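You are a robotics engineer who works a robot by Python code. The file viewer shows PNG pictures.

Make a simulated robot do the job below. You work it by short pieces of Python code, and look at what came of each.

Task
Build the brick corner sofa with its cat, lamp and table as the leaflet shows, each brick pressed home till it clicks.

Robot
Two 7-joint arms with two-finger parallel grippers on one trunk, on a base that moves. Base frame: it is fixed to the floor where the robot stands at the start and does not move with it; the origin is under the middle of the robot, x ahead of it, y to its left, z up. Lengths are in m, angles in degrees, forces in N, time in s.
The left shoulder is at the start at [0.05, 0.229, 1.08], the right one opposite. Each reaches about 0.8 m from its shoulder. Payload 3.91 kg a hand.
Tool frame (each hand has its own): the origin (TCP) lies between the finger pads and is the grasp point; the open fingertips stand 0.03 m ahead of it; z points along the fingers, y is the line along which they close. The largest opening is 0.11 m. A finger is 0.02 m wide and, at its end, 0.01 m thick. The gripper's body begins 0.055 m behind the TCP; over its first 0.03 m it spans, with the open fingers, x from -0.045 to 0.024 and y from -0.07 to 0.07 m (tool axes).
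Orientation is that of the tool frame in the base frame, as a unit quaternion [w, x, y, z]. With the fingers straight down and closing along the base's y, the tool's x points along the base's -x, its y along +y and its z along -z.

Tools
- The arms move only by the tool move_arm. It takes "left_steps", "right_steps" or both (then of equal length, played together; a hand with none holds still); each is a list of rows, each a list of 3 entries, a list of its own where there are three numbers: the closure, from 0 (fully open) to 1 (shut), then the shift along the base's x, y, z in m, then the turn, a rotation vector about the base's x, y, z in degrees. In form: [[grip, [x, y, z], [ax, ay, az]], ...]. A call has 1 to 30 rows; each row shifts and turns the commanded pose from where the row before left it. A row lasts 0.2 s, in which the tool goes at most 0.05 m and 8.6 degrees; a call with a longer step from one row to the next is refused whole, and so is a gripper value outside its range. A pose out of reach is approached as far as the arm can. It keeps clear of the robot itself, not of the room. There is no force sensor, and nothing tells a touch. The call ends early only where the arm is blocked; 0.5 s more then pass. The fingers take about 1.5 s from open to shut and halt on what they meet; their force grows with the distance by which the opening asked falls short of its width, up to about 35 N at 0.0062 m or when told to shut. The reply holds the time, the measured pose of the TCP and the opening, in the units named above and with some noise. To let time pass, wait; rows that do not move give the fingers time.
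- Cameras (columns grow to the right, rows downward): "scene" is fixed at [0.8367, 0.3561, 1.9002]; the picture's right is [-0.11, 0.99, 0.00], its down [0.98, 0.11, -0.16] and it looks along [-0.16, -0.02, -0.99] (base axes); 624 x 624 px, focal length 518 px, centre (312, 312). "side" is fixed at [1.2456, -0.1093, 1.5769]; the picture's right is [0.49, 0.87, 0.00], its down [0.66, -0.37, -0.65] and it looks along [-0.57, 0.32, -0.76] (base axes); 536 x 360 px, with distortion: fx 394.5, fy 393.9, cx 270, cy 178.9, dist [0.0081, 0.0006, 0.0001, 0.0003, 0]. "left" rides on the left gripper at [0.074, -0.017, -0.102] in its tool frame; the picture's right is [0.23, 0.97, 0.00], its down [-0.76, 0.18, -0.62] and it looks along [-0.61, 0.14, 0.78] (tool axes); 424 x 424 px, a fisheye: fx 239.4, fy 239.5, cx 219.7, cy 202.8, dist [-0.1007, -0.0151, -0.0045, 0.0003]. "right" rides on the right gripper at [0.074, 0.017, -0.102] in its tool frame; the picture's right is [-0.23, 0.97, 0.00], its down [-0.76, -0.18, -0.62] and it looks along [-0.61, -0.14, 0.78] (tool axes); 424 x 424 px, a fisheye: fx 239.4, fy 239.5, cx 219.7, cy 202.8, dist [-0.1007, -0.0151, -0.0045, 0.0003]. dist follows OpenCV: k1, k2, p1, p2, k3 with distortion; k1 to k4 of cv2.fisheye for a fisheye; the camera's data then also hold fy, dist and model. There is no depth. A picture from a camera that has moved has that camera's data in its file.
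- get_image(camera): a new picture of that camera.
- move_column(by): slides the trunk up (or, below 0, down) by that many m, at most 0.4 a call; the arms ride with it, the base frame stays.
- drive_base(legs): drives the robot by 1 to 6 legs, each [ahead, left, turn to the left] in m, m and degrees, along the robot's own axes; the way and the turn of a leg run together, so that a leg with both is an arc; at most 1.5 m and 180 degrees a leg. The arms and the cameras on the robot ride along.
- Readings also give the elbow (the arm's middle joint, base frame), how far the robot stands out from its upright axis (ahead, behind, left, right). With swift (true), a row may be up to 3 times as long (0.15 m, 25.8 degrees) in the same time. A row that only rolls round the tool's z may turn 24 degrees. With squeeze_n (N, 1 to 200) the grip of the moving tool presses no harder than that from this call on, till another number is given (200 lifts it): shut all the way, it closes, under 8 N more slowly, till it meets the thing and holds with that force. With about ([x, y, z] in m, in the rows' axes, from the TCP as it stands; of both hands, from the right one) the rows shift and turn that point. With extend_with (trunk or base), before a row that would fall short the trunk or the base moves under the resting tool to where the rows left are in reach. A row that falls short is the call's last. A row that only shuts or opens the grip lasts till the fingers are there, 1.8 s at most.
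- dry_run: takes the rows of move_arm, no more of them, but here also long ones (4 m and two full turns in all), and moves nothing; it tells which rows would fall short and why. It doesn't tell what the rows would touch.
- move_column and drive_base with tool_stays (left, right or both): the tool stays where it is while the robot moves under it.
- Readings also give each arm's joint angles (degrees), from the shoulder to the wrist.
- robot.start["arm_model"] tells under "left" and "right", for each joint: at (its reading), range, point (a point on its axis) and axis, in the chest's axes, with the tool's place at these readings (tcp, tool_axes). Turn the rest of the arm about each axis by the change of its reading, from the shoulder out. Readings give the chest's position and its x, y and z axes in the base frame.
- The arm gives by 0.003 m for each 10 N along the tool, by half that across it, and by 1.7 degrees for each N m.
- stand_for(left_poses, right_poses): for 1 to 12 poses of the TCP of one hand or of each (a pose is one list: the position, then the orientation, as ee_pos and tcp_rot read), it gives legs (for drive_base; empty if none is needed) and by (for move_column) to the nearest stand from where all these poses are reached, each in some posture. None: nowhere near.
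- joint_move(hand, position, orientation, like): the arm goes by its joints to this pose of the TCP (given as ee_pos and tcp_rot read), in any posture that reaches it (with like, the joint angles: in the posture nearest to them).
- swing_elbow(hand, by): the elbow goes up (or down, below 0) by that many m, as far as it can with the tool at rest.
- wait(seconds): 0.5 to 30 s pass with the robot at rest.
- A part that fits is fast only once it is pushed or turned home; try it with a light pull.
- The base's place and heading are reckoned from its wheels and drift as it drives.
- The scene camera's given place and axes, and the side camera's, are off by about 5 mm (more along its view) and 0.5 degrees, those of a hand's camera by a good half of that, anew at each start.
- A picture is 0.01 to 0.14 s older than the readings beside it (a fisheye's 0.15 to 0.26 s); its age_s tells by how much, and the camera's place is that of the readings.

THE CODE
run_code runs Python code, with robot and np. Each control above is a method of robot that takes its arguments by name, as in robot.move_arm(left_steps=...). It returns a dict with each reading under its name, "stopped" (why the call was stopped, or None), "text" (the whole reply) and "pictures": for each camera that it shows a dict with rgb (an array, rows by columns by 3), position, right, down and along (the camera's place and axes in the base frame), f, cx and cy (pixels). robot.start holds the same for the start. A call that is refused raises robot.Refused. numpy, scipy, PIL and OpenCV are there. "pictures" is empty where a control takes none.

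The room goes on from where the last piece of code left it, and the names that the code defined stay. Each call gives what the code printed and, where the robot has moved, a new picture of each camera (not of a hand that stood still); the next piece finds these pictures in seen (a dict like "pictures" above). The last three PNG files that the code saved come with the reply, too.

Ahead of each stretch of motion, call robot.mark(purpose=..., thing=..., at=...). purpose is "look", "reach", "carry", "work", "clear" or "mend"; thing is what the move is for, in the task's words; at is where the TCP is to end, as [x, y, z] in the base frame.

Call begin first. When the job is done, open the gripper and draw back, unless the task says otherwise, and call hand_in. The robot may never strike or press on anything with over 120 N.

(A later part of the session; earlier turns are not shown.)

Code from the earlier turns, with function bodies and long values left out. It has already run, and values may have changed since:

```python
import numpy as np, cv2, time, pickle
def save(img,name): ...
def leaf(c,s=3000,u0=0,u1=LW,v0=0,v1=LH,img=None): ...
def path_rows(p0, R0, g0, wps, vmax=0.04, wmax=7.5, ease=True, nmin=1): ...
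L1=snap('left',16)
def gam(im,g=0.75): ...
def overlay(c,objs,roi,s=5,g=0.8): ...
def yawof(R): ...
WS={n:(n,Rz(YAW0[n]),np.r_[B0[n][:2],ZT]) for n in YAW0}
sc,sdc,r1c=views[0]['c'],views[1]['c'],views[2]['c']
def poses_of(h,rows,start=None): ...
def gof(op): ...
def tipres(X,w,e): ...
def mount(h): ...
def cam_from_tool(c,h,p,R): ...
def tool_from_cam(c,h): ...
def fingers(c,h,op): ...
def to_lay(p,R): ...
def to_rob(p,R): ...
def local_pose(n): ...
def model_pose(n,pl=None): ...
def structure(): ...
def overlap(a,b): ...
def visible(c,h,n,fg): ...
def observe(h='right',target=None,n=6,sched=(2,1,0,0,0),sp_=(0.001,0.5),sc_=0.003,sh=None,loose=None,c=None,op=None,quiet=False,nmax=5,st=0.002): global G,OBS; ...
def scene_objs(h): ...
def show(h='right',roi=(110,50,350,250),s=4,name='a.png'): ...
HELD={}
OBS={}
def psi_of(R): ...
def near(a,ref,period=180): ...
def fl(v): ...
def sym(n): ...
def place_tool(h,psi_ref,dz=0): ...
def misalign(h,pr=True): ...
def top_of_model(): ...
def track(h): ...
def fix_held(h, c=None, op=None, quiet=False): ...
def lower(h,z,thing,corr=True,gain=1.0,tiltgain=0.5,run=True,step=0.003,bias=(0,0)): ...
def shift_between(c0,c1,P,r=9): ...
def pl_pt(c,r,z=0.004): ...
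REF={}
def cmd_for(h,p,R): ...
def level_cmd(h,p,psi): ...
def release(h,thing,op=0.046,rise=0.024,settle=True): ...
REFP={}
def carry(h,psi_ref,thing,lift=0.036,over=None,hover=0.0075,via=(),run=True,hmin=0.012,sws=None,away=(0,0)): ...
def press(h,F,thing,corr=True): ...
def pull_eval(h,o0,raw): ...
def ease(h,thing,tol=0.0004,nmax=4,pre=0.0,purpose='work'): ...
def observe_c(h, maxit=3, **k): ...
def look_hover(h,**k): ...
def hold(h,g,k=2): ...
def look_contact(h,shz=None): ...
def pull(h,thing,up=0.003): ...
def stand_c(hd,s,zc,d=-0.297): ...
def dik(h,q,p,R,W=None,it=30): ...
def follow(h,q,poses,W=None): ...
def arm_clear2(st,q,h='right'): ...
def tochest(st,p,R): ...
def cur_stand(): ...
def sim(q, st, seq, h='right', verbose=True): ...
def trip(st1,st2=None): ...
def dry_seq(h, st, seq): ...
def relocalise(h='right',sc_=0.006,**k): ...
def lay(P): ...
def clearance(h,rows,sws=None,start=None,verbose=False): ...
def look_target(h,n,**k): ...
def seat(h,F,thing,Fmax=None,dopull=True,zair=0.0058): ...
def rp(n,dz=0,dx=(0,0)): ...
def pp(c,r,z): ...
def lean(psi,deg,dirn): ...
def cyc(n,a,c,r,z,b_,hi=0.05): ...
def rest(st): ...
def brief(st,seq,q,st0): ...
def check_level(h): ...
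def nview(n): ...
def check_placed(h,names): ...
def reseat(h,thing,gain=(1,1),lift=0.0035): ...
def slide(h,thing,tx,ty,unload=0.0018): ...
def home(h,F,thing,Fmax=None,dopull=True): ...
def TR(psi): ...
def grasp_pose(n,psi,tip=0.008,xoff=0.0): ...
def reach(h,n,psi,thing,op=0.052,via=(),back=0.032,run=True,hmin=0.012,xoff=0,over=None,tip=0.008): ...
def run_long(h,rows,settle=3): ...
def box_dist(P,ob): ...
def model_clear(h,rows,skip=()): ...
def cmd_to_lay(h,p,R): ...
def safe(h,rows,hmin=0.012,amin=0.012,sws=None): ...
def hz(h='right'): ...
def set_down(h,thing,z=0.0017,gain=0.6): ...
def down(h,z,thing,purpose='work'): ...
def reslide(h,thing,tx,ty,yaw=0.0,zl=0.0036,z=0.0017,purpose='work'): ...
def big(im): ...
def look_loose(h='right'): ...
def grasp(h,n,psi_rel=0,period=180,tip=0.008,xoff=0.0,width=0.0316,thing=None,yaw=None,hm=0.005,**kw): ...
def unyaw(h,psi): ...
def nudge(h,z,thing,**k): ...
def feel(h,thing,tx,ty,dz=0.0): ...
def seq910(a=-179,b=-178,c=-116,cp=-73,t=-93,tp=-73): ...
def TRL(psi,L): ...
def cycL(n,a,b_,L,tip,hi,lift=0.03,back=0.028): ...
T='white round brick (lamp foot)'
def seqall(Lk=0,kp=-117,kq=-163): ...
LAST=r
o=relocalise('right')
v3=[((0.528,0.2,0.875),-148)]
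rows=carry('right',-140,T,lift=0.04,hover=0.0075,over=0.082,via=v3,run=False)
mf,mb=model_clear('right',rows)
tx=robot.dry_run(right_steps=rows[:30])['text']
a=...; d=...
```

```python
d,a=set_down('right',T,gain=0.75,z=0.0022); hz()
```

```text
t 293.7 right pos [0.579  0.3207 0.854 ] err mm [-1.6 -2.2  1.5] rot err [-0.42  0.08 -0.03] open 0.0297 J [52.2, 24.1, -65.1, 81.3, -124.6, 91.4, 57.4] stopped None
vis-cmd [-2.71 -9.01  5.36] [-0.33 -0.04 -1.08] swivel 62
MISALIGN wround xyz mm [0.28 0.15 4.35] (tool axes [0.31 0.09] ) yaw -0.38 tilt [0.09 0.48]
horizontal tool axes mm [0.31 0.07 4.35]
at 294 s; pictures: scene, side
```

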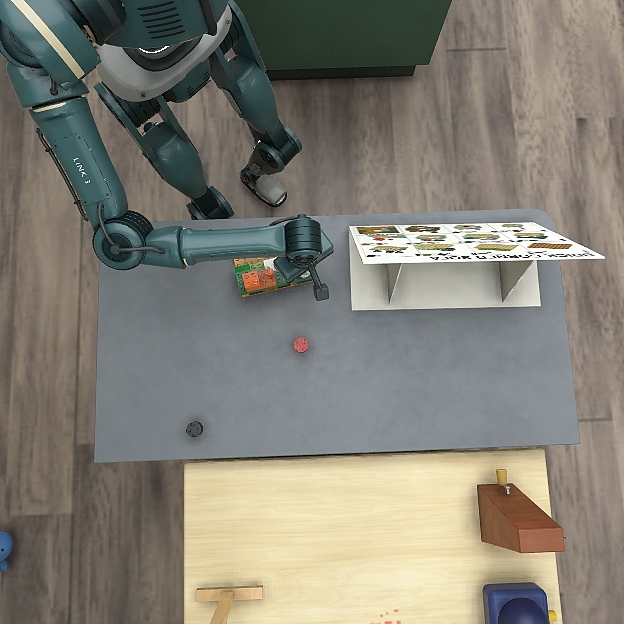

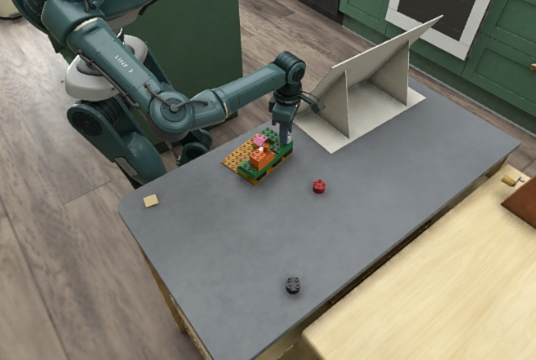

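```python
try:
    home('right',27,T)
except RuntimeError as e: print('ERR',e)
hz(); show()
```

```text
t 295.0 right pos [0.5802 0.3229 0.851 ] err mm [-0.4  0.   8.8] rot err [-0.68  0.1  -0.07] open 0.0297 J [52.2, 23.7, -65.3, 80.2, -124.6, 90.9, 56.8] stopped None
vis-cmd [-2.55 -8.02 12.25] [-0.25 -0.02 -1.05] swivel 62
MISALIGN wround xyz mm [0.26 0.1  0.75] (tool axes [0.26 0.1 ] ) yaw -0.07 tilt [0.1  0.41]
held [-0.15  0.2  37.53]
t 296.1 right pos [0.5802 0.3214 0.8518] err mm [-0.4 -1.5 -2. ] rot err [-0.25  0.27 -0.17] open 0.0297 J [52.1, 24.2, -65.2, 81.3, -124.5, 91.1, 57.3] stopped None
PULL: gap opened 0.1 mm; err [1.65 1.65 7.95] camera moved against loose bricks [ 0.3 -0.6  1.5]
horizontal tool axes mm [0.26 0.1  0.75]
at 296 s; pictures: scene, side, a.png
```

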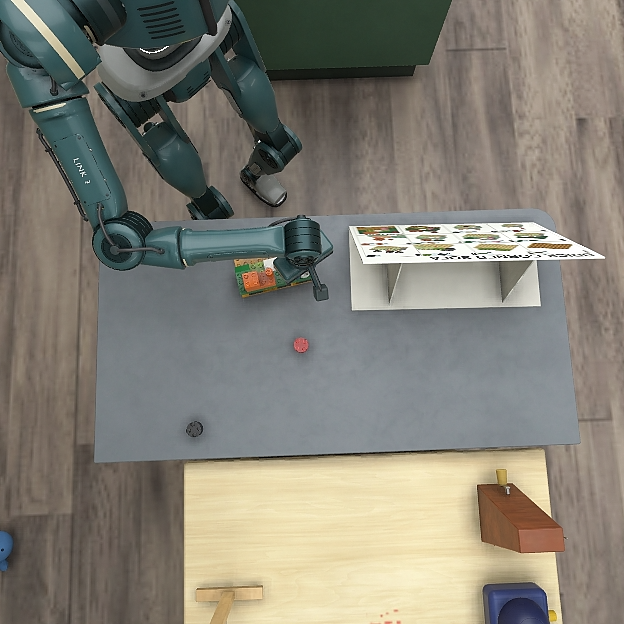

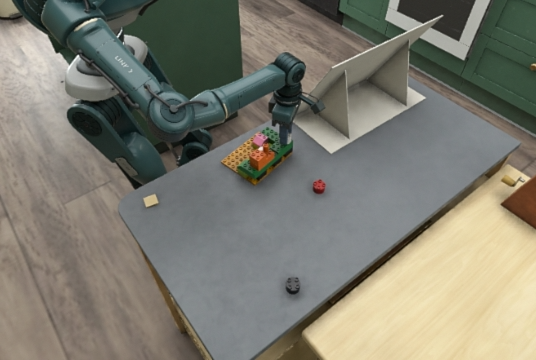

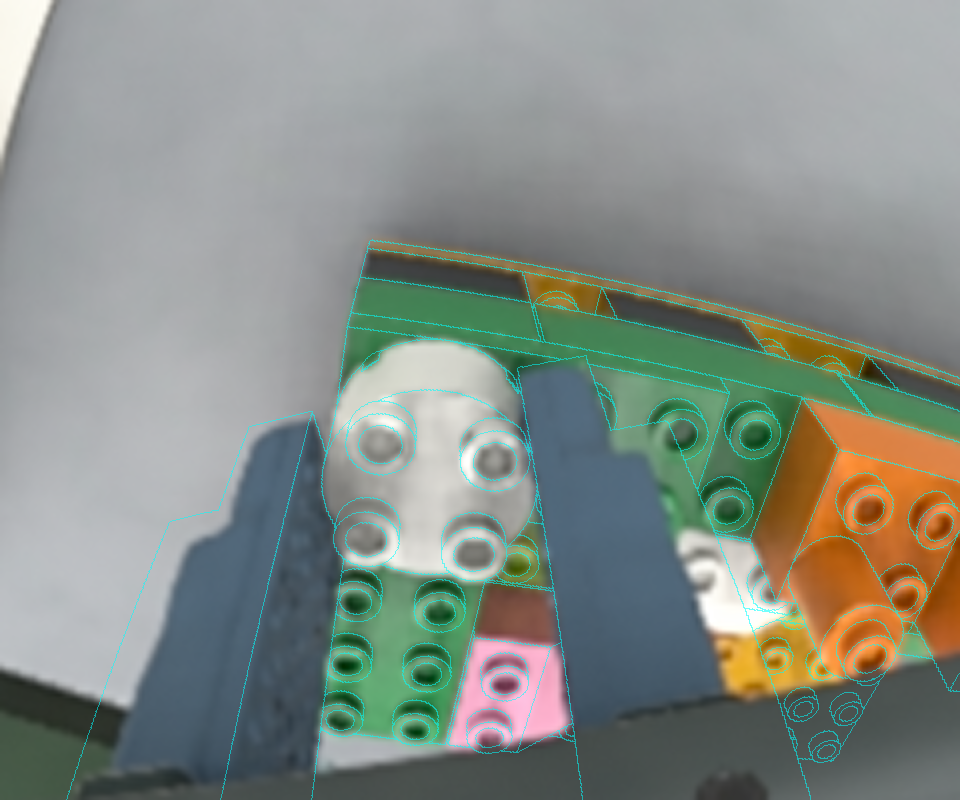

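```python
r=release('right',T,op=0.044,rise=0.027); check_placed('right',['wround','or2','or4','gplate'])
T='red round brick (lamp shade)'
rows=reach('right','rround',-155,T,run=False,over=0.086,back=0.03)
mf,_=model_clear('right',rows); clearance('right',rows,verbose=True); tx=robot.dry_run(right_steps=rows[:30])['text']; print(tx)
assert 'every' in tx and mf>0.008
r=reach('right','rround',-155,T,over=0.086,back=0.03,hmin=0.025); look_target('right','rround'); show()
```

```text
t 297.6 right pos [0.5794 0.3218 0.8761] err mm [-1.2 -1.1 -0.5] rot err [-0.25  0.27 -0.17] open 0.0438 J [53.8, 24.9, -64.3, 83.8, -123.0, 94.0, 58.5] stopped None
wround height error mm [ 0.01 -0.    0.22] sd 0.04
or2 height error mm [-0.02  0.06  0.21] sd 0.07
or4 height error mm [-0.05 -0.06 -0.12] sd 0.05
gplate height error mm [-0.05  0.01  0.07] sd 0.22
clear hand 46 arm 82 rows 8
psi -137 -> -155
fingers to bricks [11, 11, 33, 62, 53, 37, 24, 18]
hand [ 46  50  67  86  98 101 106 109] arm [ 83  82  92 111 123 126 131 134] margin 22 q end [  60   19  -60   41 -122   81   43] sw 62
every row is in reach
clear hand 46 arm 82 rows 8
psi -137 -> -155
t 299.9 right pos [0.7334 0.3345 0.8275] err mm [-2.8 -0.9 -2.2] rot err [-0.31 -0.19 -0.22] open 0.0519 J [60.2, 18.6, -61.3, 41.2, -122.1, 80.5, 43.8] stopped None
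vis-cmd [ -3.47 -11.33   2.75] [-0.37 -0.29 -1.06] swivel 63
target in tool [ 1.2 -0.2 67.5] yaw 1.8 psi -155.1
at 300 s; pictures: scene, right, side, a.png
```

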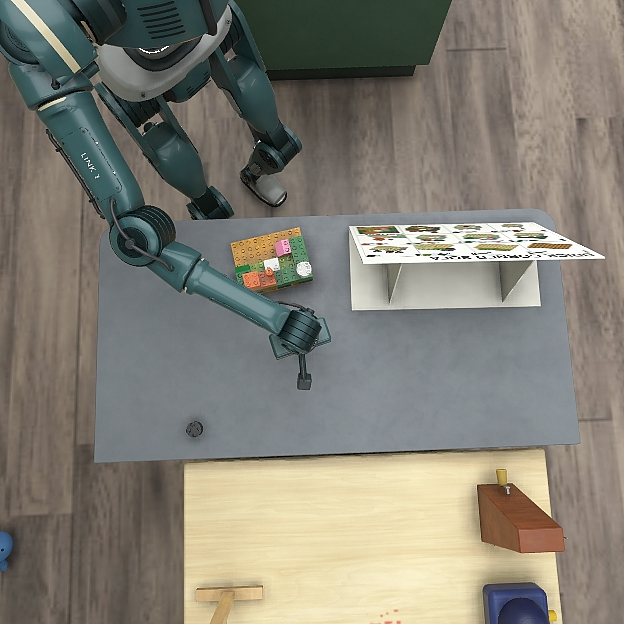

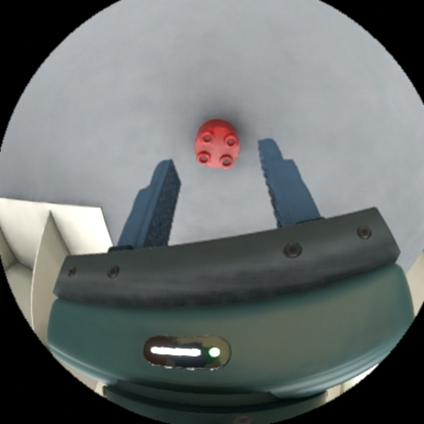

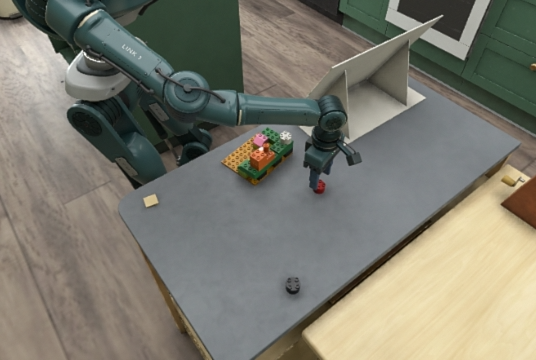

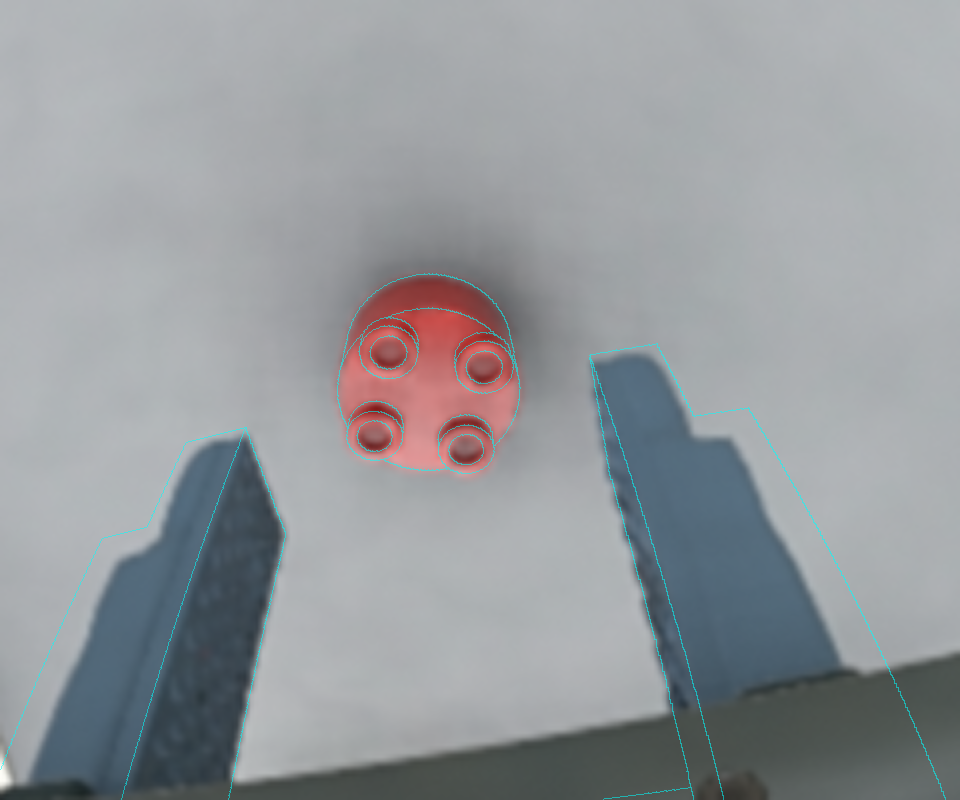

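```python
r=grasp('right','rround',yaw=yawof(WS['rround'][1])-157.5,thing=T); fix_held('right',quiet=True); track('right')
assert 0.029<LAST['right_opening']<0.0315
rows=carry('right',-140,T,lift=0.045,hover=0.0075,over=0.094,run=False)
mf,mb=model_clear('right',rows); clearance('right',rows,verbose=True); tx=robot.dry_run(right_steps=rows[:30])['text']; print(tx)
assert 'every' in tx and mf>0.008 and mb>0.002
r=carry('right',-140,T,lift=0.045,hover=0.0075,over=0.094,hmin=0.025)
d,a=look_hover('right'); hz(); print(np.round(HELD['right'][2]*1e3,2)); show()
```

```text
clear hand 110 arm 135 rows 6
t 302.0 right pos [0.7357 0.3349 0.7996] err mm [-1.9 -0.8 -0.6] rot err [-0.45 -0.1  -0.12] open 0.0301 J [60.0, 14.3, -61.6, 31.2, -122.0, 75.5, 39.9] stopped None
HELD rround [-1.34  0.07 37.38] [-156.98   -0.32    0.32] brick moved [ 0.27 -0.13]
vis-cmd [ -2.28 -10.77   2.34] [-0.15 -0.42 -1.  ] swivel 63
clear hand 44 arm 85 rows 10
psi -155 -> -137
fingers to bricks [91, 97, 106, 101, 68, 38, 29, 25, 17, 11]
held to bricks [115, 115, 109, 97, 65, 33, 22, 17, 9, 3]
hand [113 110 104  90  69  51  45  44  44  44] arm [138 135 129 122 102  89  87  88  86  85] margin 20 q end [  54   25  -65   84 -122   94   58] sw 63
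every row is in reach
clear hand 44 arm 85 rows 10
psi -155 -> -137
t 304.7 right pos [0.579  0.3234 0.8764] err mm [-2.3  0.6 -0.6] rot err [-0.26  0.02  0.02] open 0.0301 J [54.0, 24.7, -64.5, 83.6, -123.1, 94.1, 58.2] stopped None
vis-cmd [-3.55 -8.23  3.47] [-0.13 -0.06 -1.02] swivel 62
MISALIGN rround xyz mm [-1.75 -0.48  7.56] (tool axes [-1.62 -0.81] ) yaw -0.14 tilt [0.42 0.15]
horizontal tool axes mm [-1.61 -0.82  7.56]
[-1.480e+00  3.000e-02  3.751e+01]
at 305 s; pictures: scene, right, side, a.png
```

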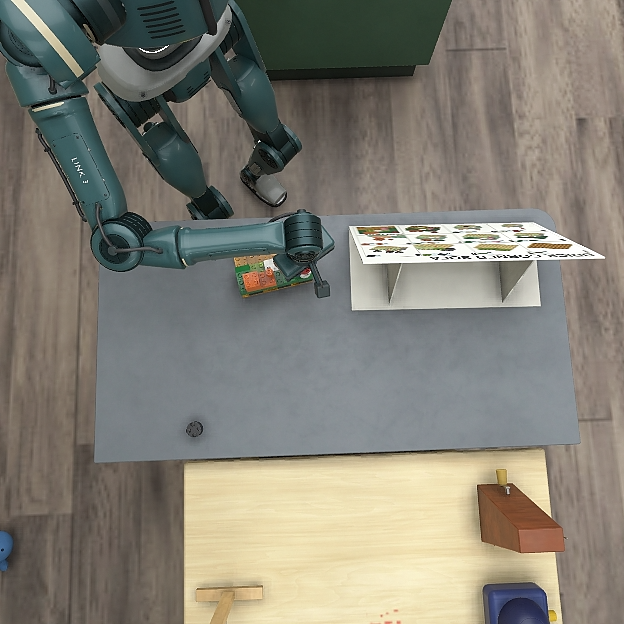

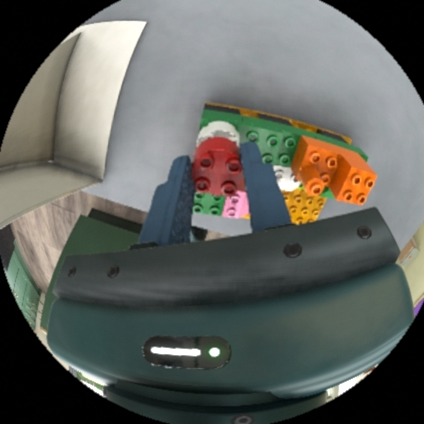

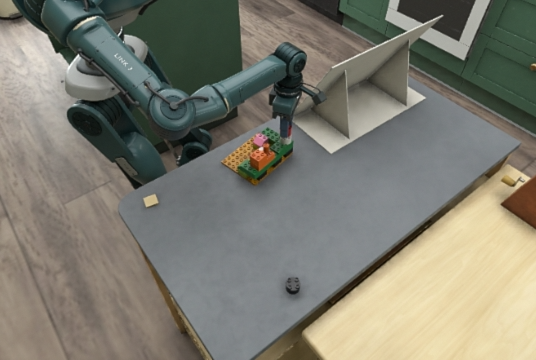

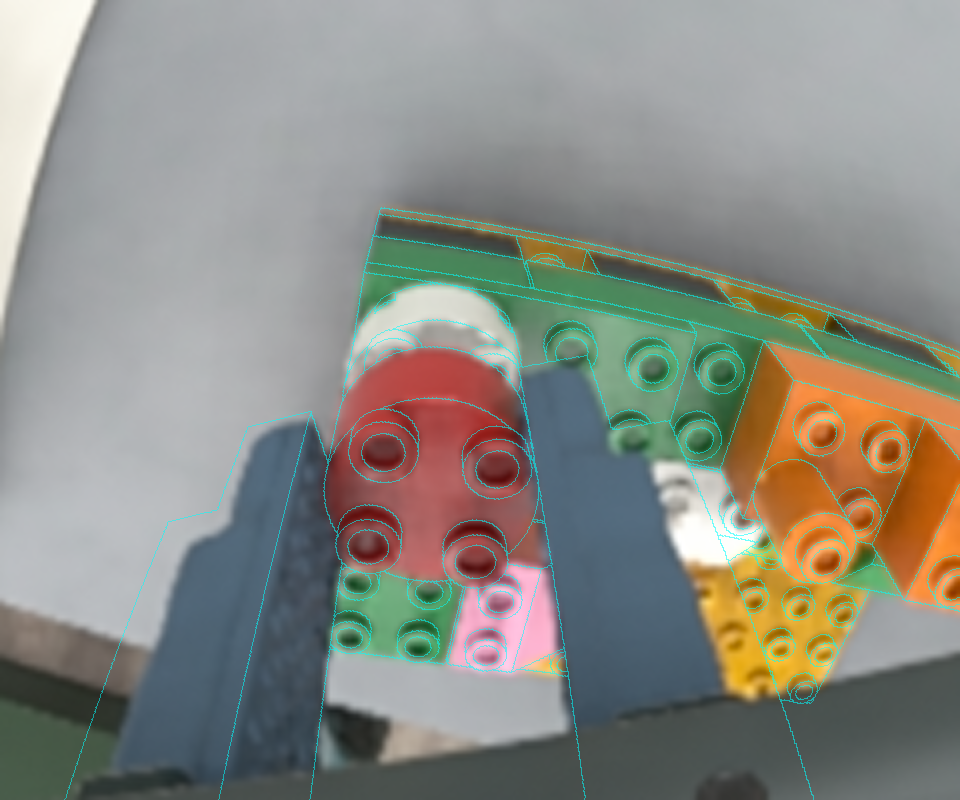

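```python
d,a=nudge('right',0.0058,T,gain=0.7,tiltgain=0.3); hz()
if np.linalg.norm(d[:2])<0.0017 and abs(a)<1:
    d,a=set_down('right',T,gain=0.72,z=0.0022); hz()
print(np.round(HELD['right'][2]*1e3,2))
```

```text
t 305.4 right pos [0.5807 0.3222 0.8732] err mm [-1.7 -1.  -2. ] rot err [-0.3   0.15 -0.12] open 0.0301 J [53.8, 24.8, -64.5, 83.3, -123.2, 93.7, 57.9] stopped None
vis-cmd [-3.09 -9.36  3.21] [-0.03 -0.01 -1.09] swivel 62
MISALIGN rround xyz mm [-0.24 -1.18  5.49] (tool axes [-0.96  0.72] ) yaw -0.02 tilt [ 0.37 -0.05]
horizontal tool axes mm [-0.98  0.71  5.49]
t 306.3 right pos [0.5807 0.323  0.8728] err mm [-1.9 -1.   0.9] rot err [-0.26  0.04 -0.12] open 0.0301 J [53.8, 24.6, -64.6, 82.8, -123.3, 93.4, 57.8] stopped None
vis-cmd [-3.39 -8.86  4.74] [-0.05 -0.04 -1.09] swivel 62
MISALIGN rround xyz mm [-0.01 -0.09  3.77] (tool axes [-0.06  0.06] ) yaw 0.04 tilt [ 0.29 -0.03]
horizontal tool axes mm [-0.07  0.05  3.77]
[-1.4   0.   37.51]
at 306 s; pictures: scene, right, side
```

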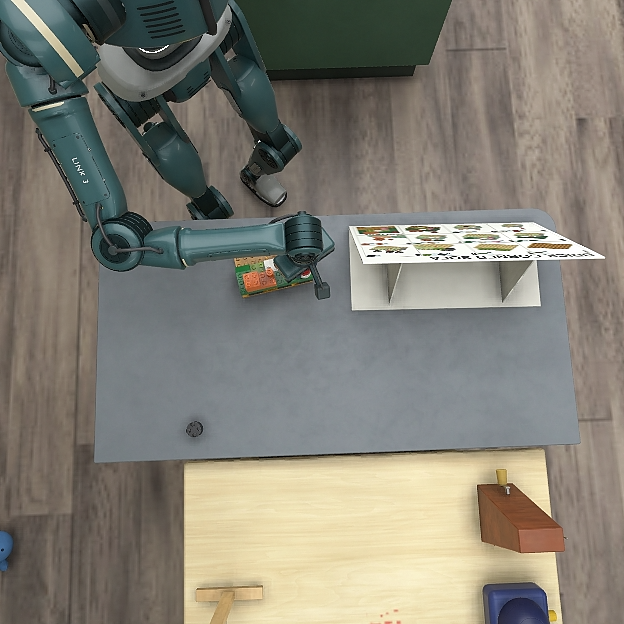

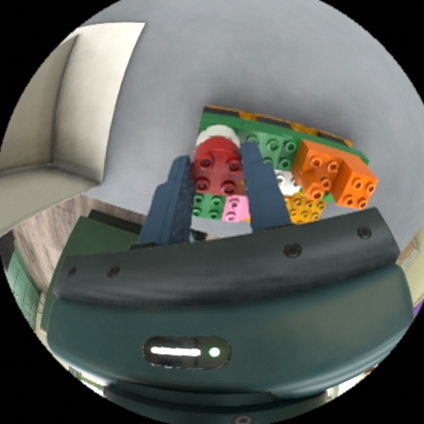

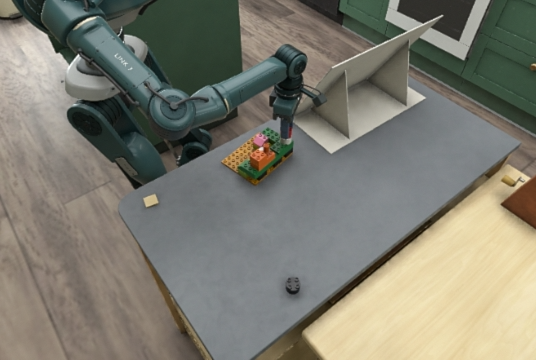

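```python
try:
    home('right',27,T)
except RuntimeError as e: print('ERR',e)
hz(); show()
```

```text
t 307.6 right pos [0.581  0.3255 0.8683] err mm [-1.6  1.5  6.7] rot err [-0.45  0.21  0.03] open 0.0301 J [53.7, 24.2, -64.8, 81.8, -123.4, 93.0, 57.2] stopped None
vis-cmd [-2.86 -8.58 11.67] [-0.13 -0.11 -1.13] swivel 62
MISALIGN rround xyz mm [-0.19 -0.01  0.28] (tool axes [-0.15 -0.13] ) yaw 0.13 tilt [0.25 0.04]
held [-1.45 -0.1  37.63]
t 308.5 right pos [0.5814 0.3239 0.8731] err mm [-1.2 -0.1 -0.1] rot err [-0.2   0.19 -0.12] open 0.0301 J [53.8, 24.6, -64.7, 82.8, -123.3, 93.2, 57.7] stopped None
PULL: gap opened 0.3 mm; err [2.6  2.8  5.86] camera moved against loose bricks None
horizontal tool axes mm [-0.15 -0.13  0.28]
at 309 s; pictures: scene, side, a.png
```

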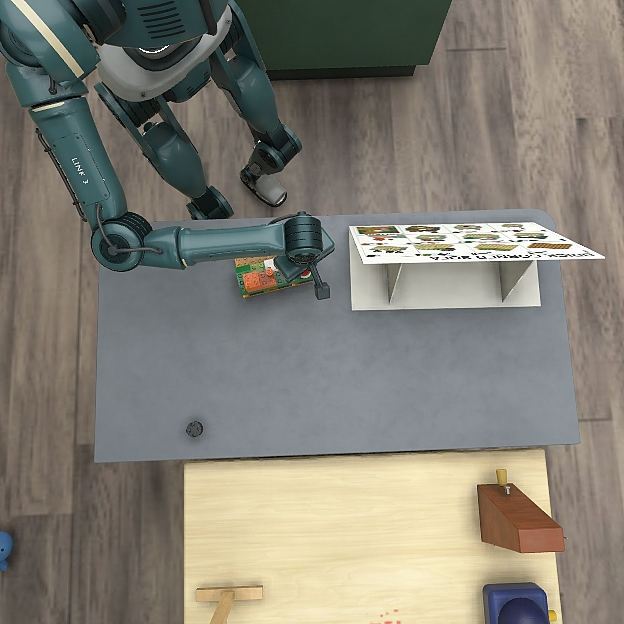

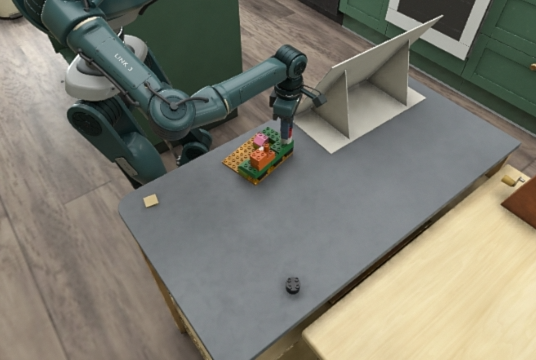

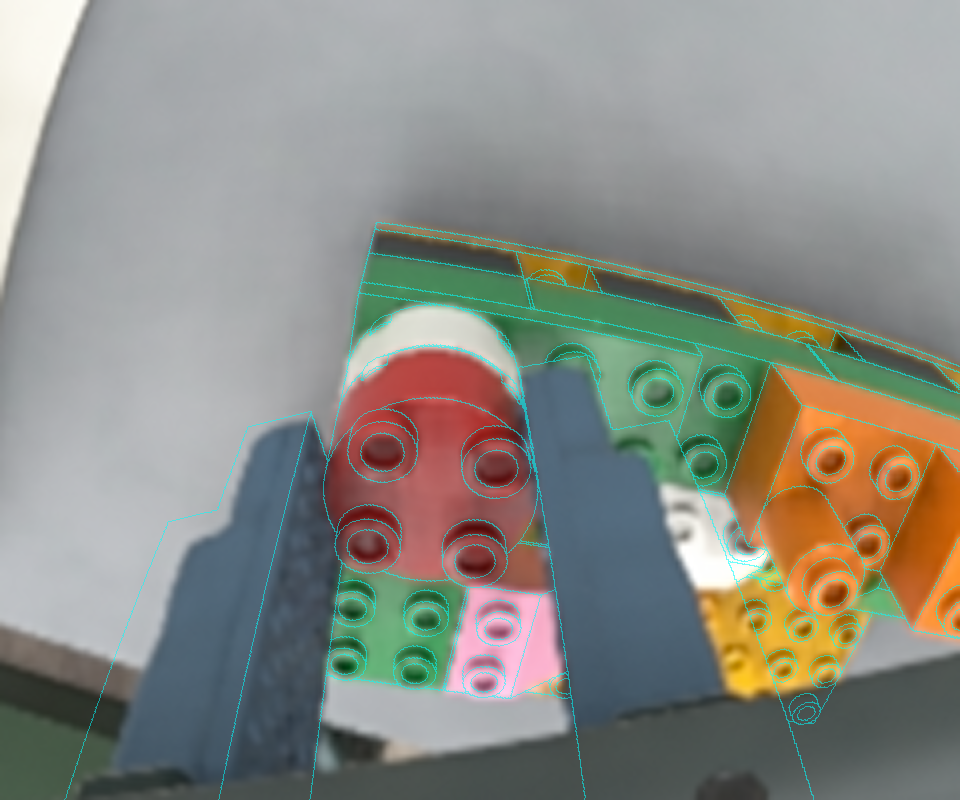

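```python
r=release('right',T,op=0.044,rise=0.027); check_placed('right',['rround','wround','gplate'])
st1=cur_stand(); q1=np.array(LAST['right_joint angles'])
for Lk,kq,tp,tq in ((-13,-95,-94,-73),(-13,-185,-184,-163),(-16,-95,-94,-73)):
    seq=cycL('kround',-139,kq,Lk,0.008,0.04)+cycL('tile',tp,tq,0,0.002,0.045); print(Lk,kq); sim(q1,st1,seq)
T='black round brick (table leg)'; LEAN=-14
rows=reach('right','kround',-139,T,run=False,over=0.105,back=0.03)
mf,_=model_clear('right',rows); clearance('right',rows,verbose=True)
p,Rt=grasp_pose('kround',-139); pc,Rc=level_cmd('right',p,-139); pe,Re,ge=poses_of('right',rows)[-1]
rows2=rows+path_rows(pe,Re,ge,[(pc+[0.006,0.003,0],Rc,ge)],nmin=2); clearance('right',rows2,verbose=True); print(robot.dry_run(right_steps=rows2[:30])['text'])
```

```text
t 310.0 right pos [0.5832 0.3229 0.8951] err mm [ 0.6 -1.1 -0.9] rot err [-0.2   0.19 -0.12] open 0.0437 J [55.5, 25.3, -63.7, 85.0, -121.7, 96.1, 58.7] stopped None
rround height error mm [-0.    0.01  0.36] sd 0.06
wround height error mm [-0.   -0.17 -0.21] sd 0.12
gplate height error mm [-0.04 -0.08  0.45] sd 0.16
-13 -95
kroundh: sw75 m20 c89 | kround: sw72 m26 c395 | l: sw74 m36 c402 | o: sw71 m24 c247 | P: sw71 m24 c241 | r: sw71 m25 c245 | tileh: sw126 m10 c262 | tile: sw126 m15 c451 | l: sw126 m10 c453 | o: sw68 m10 c199 | P: sw69 m28 c196 | r: sw68 m25 c200 | 
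-13 -185
kroundh: sw75 m20 c89 | kround: sw72 m26 c395 | l: sw74 m36 c402 | o: sw55 m11 c206 | P: sw56 m14 c200 | r: sw55 m12 c206 | tileh: sw126 m10 c223 | tile: sw125 m15 c451 | l: sw126 m10 c453 | o: sw60 m10 c199 | P: sw60 m23 c196 | r: sw60 m20 c200 | 
-16 -95
kroundh: sw77 m20 c89 | kround: sw75 m34 c403 | l: sw75 m41 c407 | o: sw71 m22 c257 | P: sw71 m21 c252 | r: sw71 m23 c256 | tileh: sw126 m10 c272 | tile: sw126 m15 c451 | l: sw126 m10 c453 | o: sw68 m10 c199 | P: sw68 m28 c196 | r: sw68 m25 c200 | 
clear hand 54 arm 98 rows 15
psi -136 -> -139
fingers to bricks [11, 11, 18, 52, 63, 86, 112, 112, 91, 81, 73, 55, 37, 23, 17]
hand [ 54  75 103 135 168 202 238 274 311 348 373 380 386 390 393] arm [ 98 115 142 172 204 238 273 308 343 379 402 406 411 414 415] margin 20 q end [  51   47  -53   43 -112   62   -1] sw 75
hand [ 54  75 103 135 168 202 238 274 311 348 373 380 386 390 393 395 397] arm [ 98 115 142 172 204 238 273 308 343 379 402 406 411 414 415 410 398] margin 20 q end [  56   38  -53   23 -111   57  -12] sw 71
every row is in reach
at 310 s; pictures: scene, right, side
```

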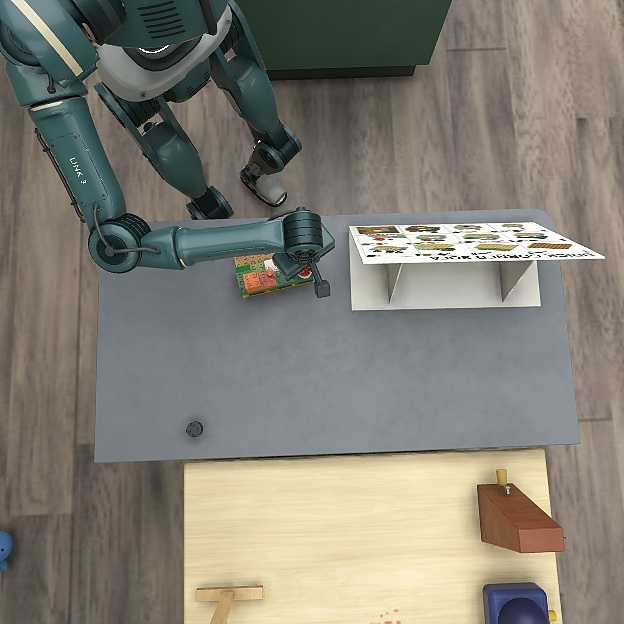

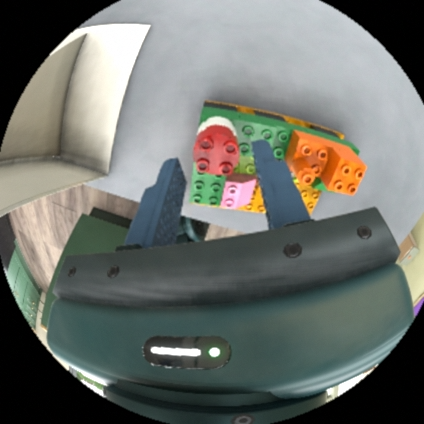

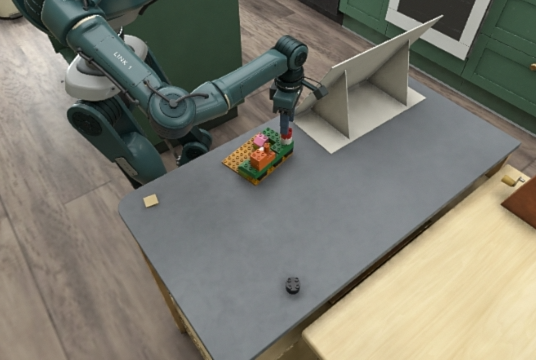

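```python
im=leaf(r1c,s=7000,u0=0.30,u1=0.423,v0=0.21,v1=0.316); print(im.shape)
im2=leaf(L1,s=7000,u0=0.11,u1=0.32,v0=0.21,v1=0.316)
save(np.clip(im,0,255).astype(np.uint8),'a.png'); save(np.clip(im2,0,255).astype(np.uint8),'b.png')
```

```text
(742, 861, 3)
at 310 s; pictures: a.png, b.png
```

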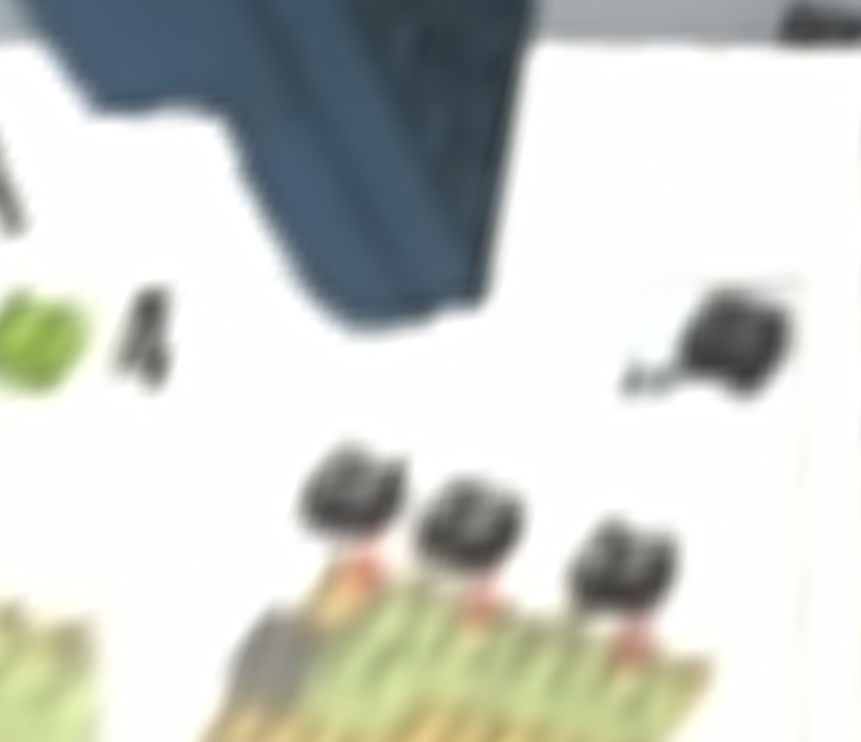

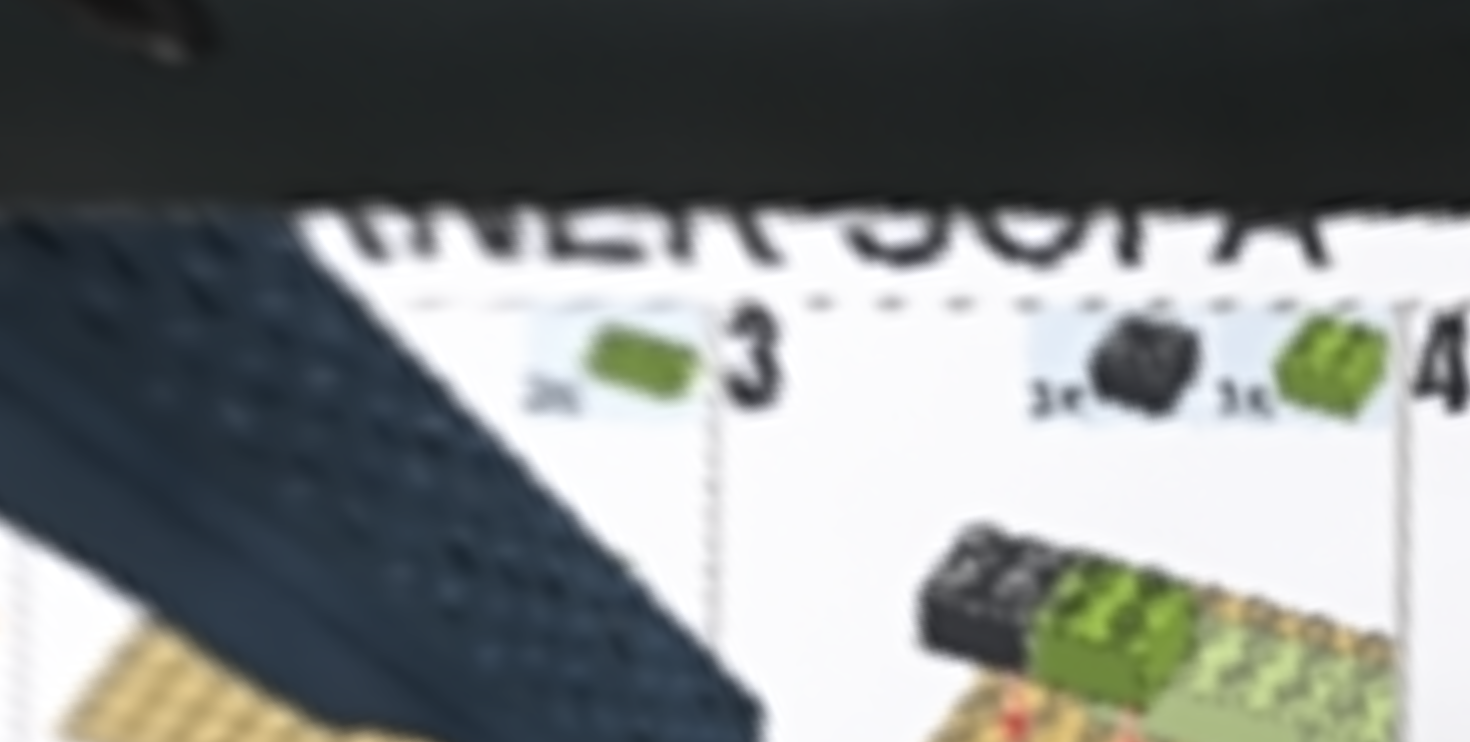

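```python
im=leaf(r1c,s=7000,u0=0.30,u1=0.423,v0=0.0,v1=0.11)
im2=leaf(L1,s=7000,u0=0.11,u1=0.32,v0=0.0,v1=0.11)
save(np.clip(im,0,255).astype(np.uint8),'a.png'); save(np.clip(im2,0,255).astype(np.uint8),'b.png')
```

```text
at 310 s; pictures: a.png, b.png
```

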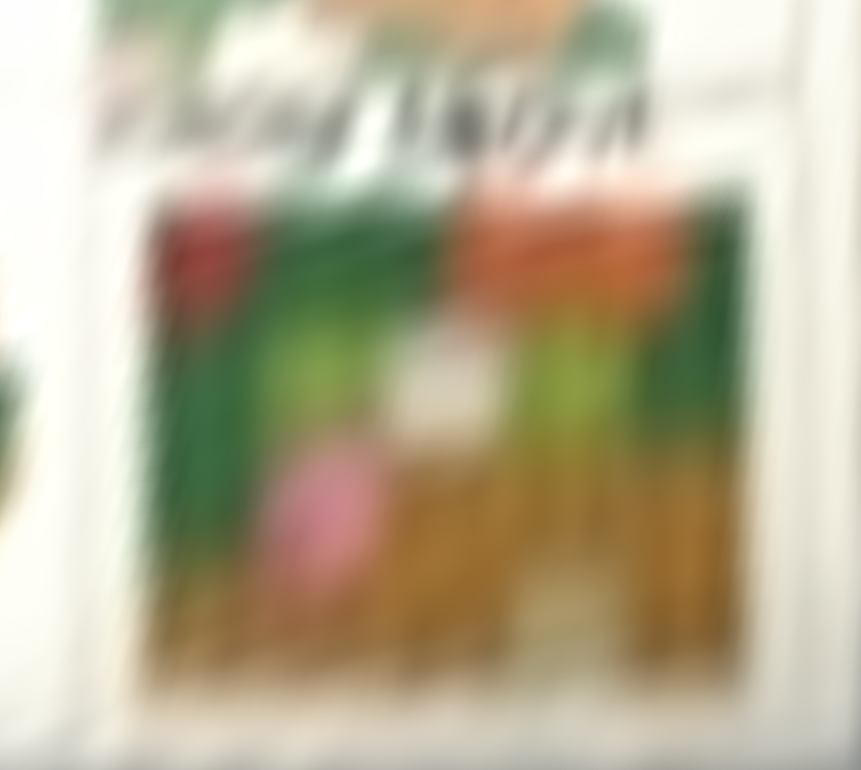

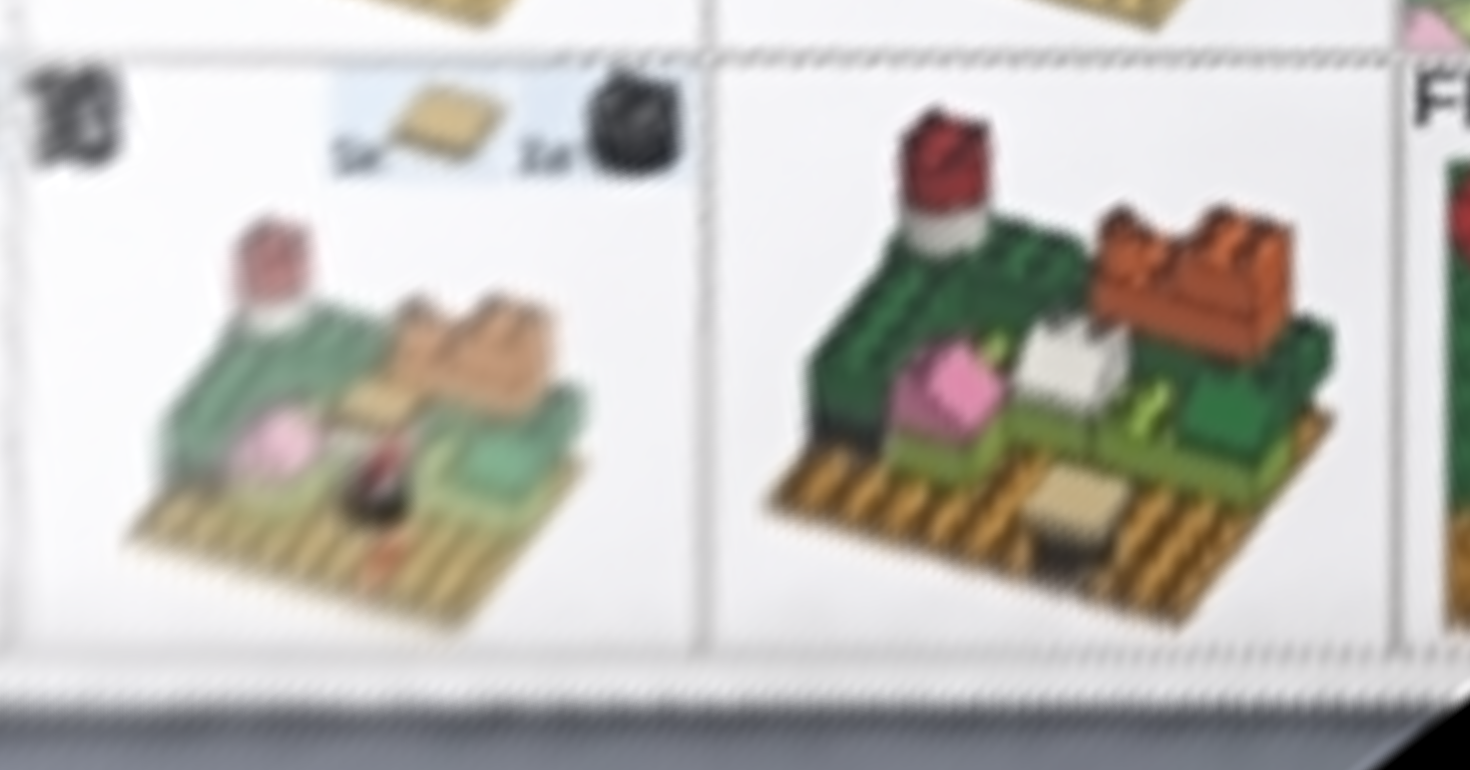

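```python
LEAN=-15.5
rows=reach('right','kround',-139,T,run=False,over=0.105,back=0.03,tip=0.009)
mf,_=model_clear('right',rows); tx=robot.dry_run(right_steps=rows[:30])['text']; print(tx)
assert 'every' in tx and mf>0.008
r=reach('right','kround',-139,T,over=0.105,back=0.03,tip=0.009); look_target('right','kround',st=0.003); show()
```

```text
clear hand 54 arm 98 rows 15
psi -136 -> -139
fingers to bricks [11, 11, 18, 52, 63, 86, 111, 113, 91, 81, 73, 55, 38, 24, 18]
every row is in reach
clear hand 54 arm 98 rows 15
psi -136 -> -139
t 313.6 right pos [0.9291 0.1228 0.8277] err mm [-1.8  0.2 -0.6] rot err [-0.12 -0.06 -0.15] open 0.051 J [49.8, 49.4, -53.8, 47.0, -111.6, 60.4, 1.9] stopped None
vis-cmd [ -6.37 -13.05   3.06] [-0.33  0.07 -1.25] swivel 77
target in tool [-3.6 -0.5 67.8] yaw -23.1 psi -139.2
at 314 s; pictures: scene, right, side, a.png
```

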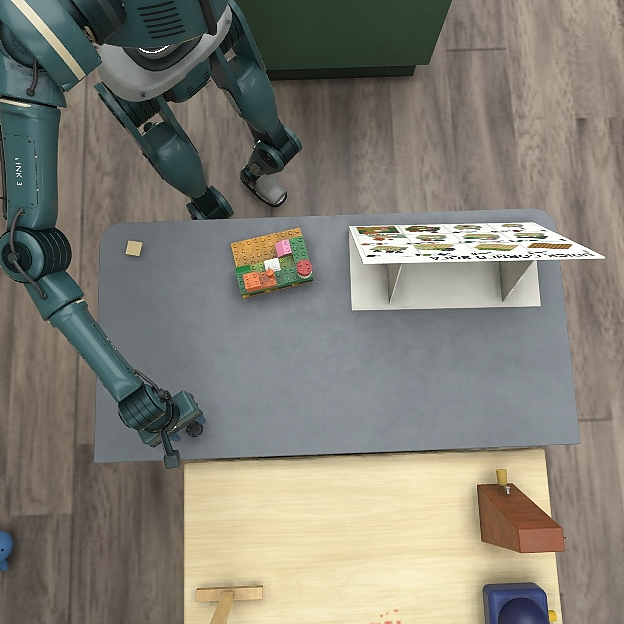

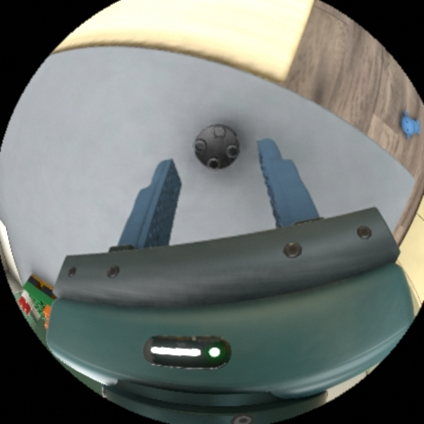

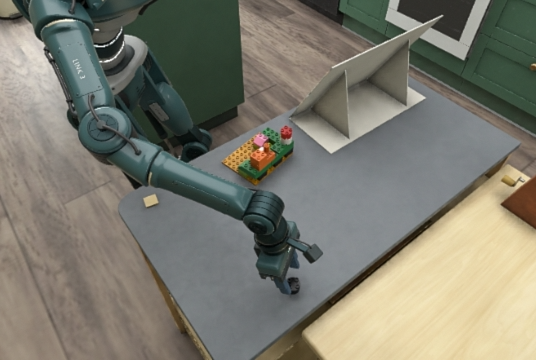

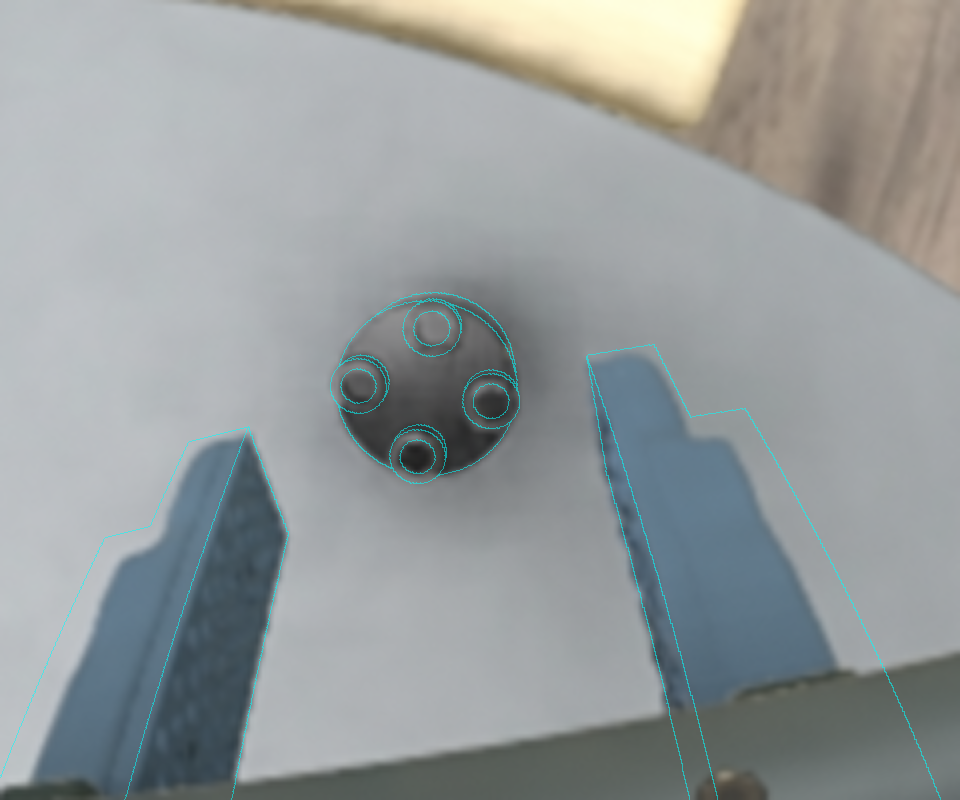

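```python
for i in range(3): look_target('right','kround',n=10,quiet=True)
o=OBS['right']; save(overlay(o['c'],scene_objs('right'),(185,115,250,180),14,g=0.5),'a.png')
save(np.clip(gam(cv2.resize(o['raw']['rgb'][115:180,185:250].astype(np.float32),None,fx=14,fy=14,interpolation=cv2.INTER_CUBIC).clip(0,255),0.5),0,255).astype(np.uint8),'b.png')
```

```text
Traceback (most recent call last):
  File "code168", line 1, in <module>
    for i in range(3): look_target('right','kround',n=10,quiet=True)
                       ~~~~~~~~~~~^^^^^^^^^^^^^^^^^^^^^^^^^^^^^^^^^^
TypeError: look_target() got multiple values for argument 'n'
at 314 s; pictures: none, as the robot has not moved
```

```python
for i in range(3): look_target('right','kround',quiet=True)
o=OBS['right']; save(overlay(o['c'],scene_objs('right'),(185,115,250,180),12,g=0.5),'a.png')
save(np.clip(gam(cv2.resize(o['raw']['rgb'][115:180,185:250].astype(np.float32),None,fx=12,fy=12,interpolation=cv2.INTER_CUBIC).clip(0,255),0.5),0,255).astype(np.uint8),'b.png')
```

```text
Traceback (most recent call last):
  File "code169", line 1, in <module>
    for i in range(3): look_target('right','kround',quiet=True)
                       ~~~~~~~~~~~^^^^^^^^^^^^^^^^^^^^^^^^^^^^^
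  File "code60", line 6, in look_target
    pl=WS['plate']; o=observe(h,target=n,sched=FULL,quiet=True,**k); REF[h]=o; track(h); WS['plate']=pl
                      ~~~~~~~^^^^^^^^^^^^^^^^^^^^^^^^^^^^^^^^^^^^^^
TypeError: observe() got multiple values for keyword argument 'quiet'
at 314 s; pictures: none, as the robot has not moved
```

```python
for i in range(3): look_target('right','kround')
o=OBS['right']; save(overlay(o['c'],scene_objs('right'),(185,115,250,180),12,g=0.5),'a.png')
save(np.clip(gam(cv2.resize(o['raw']['rgb'][115:180,185:250].astype(np.float32),None,fx=12,fy=12,interpolation=cv2.INTER_CUBIC).clip(0,255),0.5),0,255).astype(np.uint8),'b.png')
```

```text
vis-cmd [ -6.51 -13.11   2.55] [-0.33  0.17 -1.21] swivel 77
target in tool [-3.3 -0.4 67.4] yaw -22.7 psi -139.2
vis-cmd [ -6.68 -13.15   2.38] [-0.32  0.19 -1.21] swivel 77
target in tool [-3.3 -0.4 67.2] yaw -22.6 psi -139.2
vis-cmd [ -6.85 -13.18   2.28] [-0.32  0.19 -1.2 ] swivel 77
target in tool [-3.2 -0.4 67.1] yaw -22.6 psi -139.2
at 314 s; pictures: a.png, b.png
```

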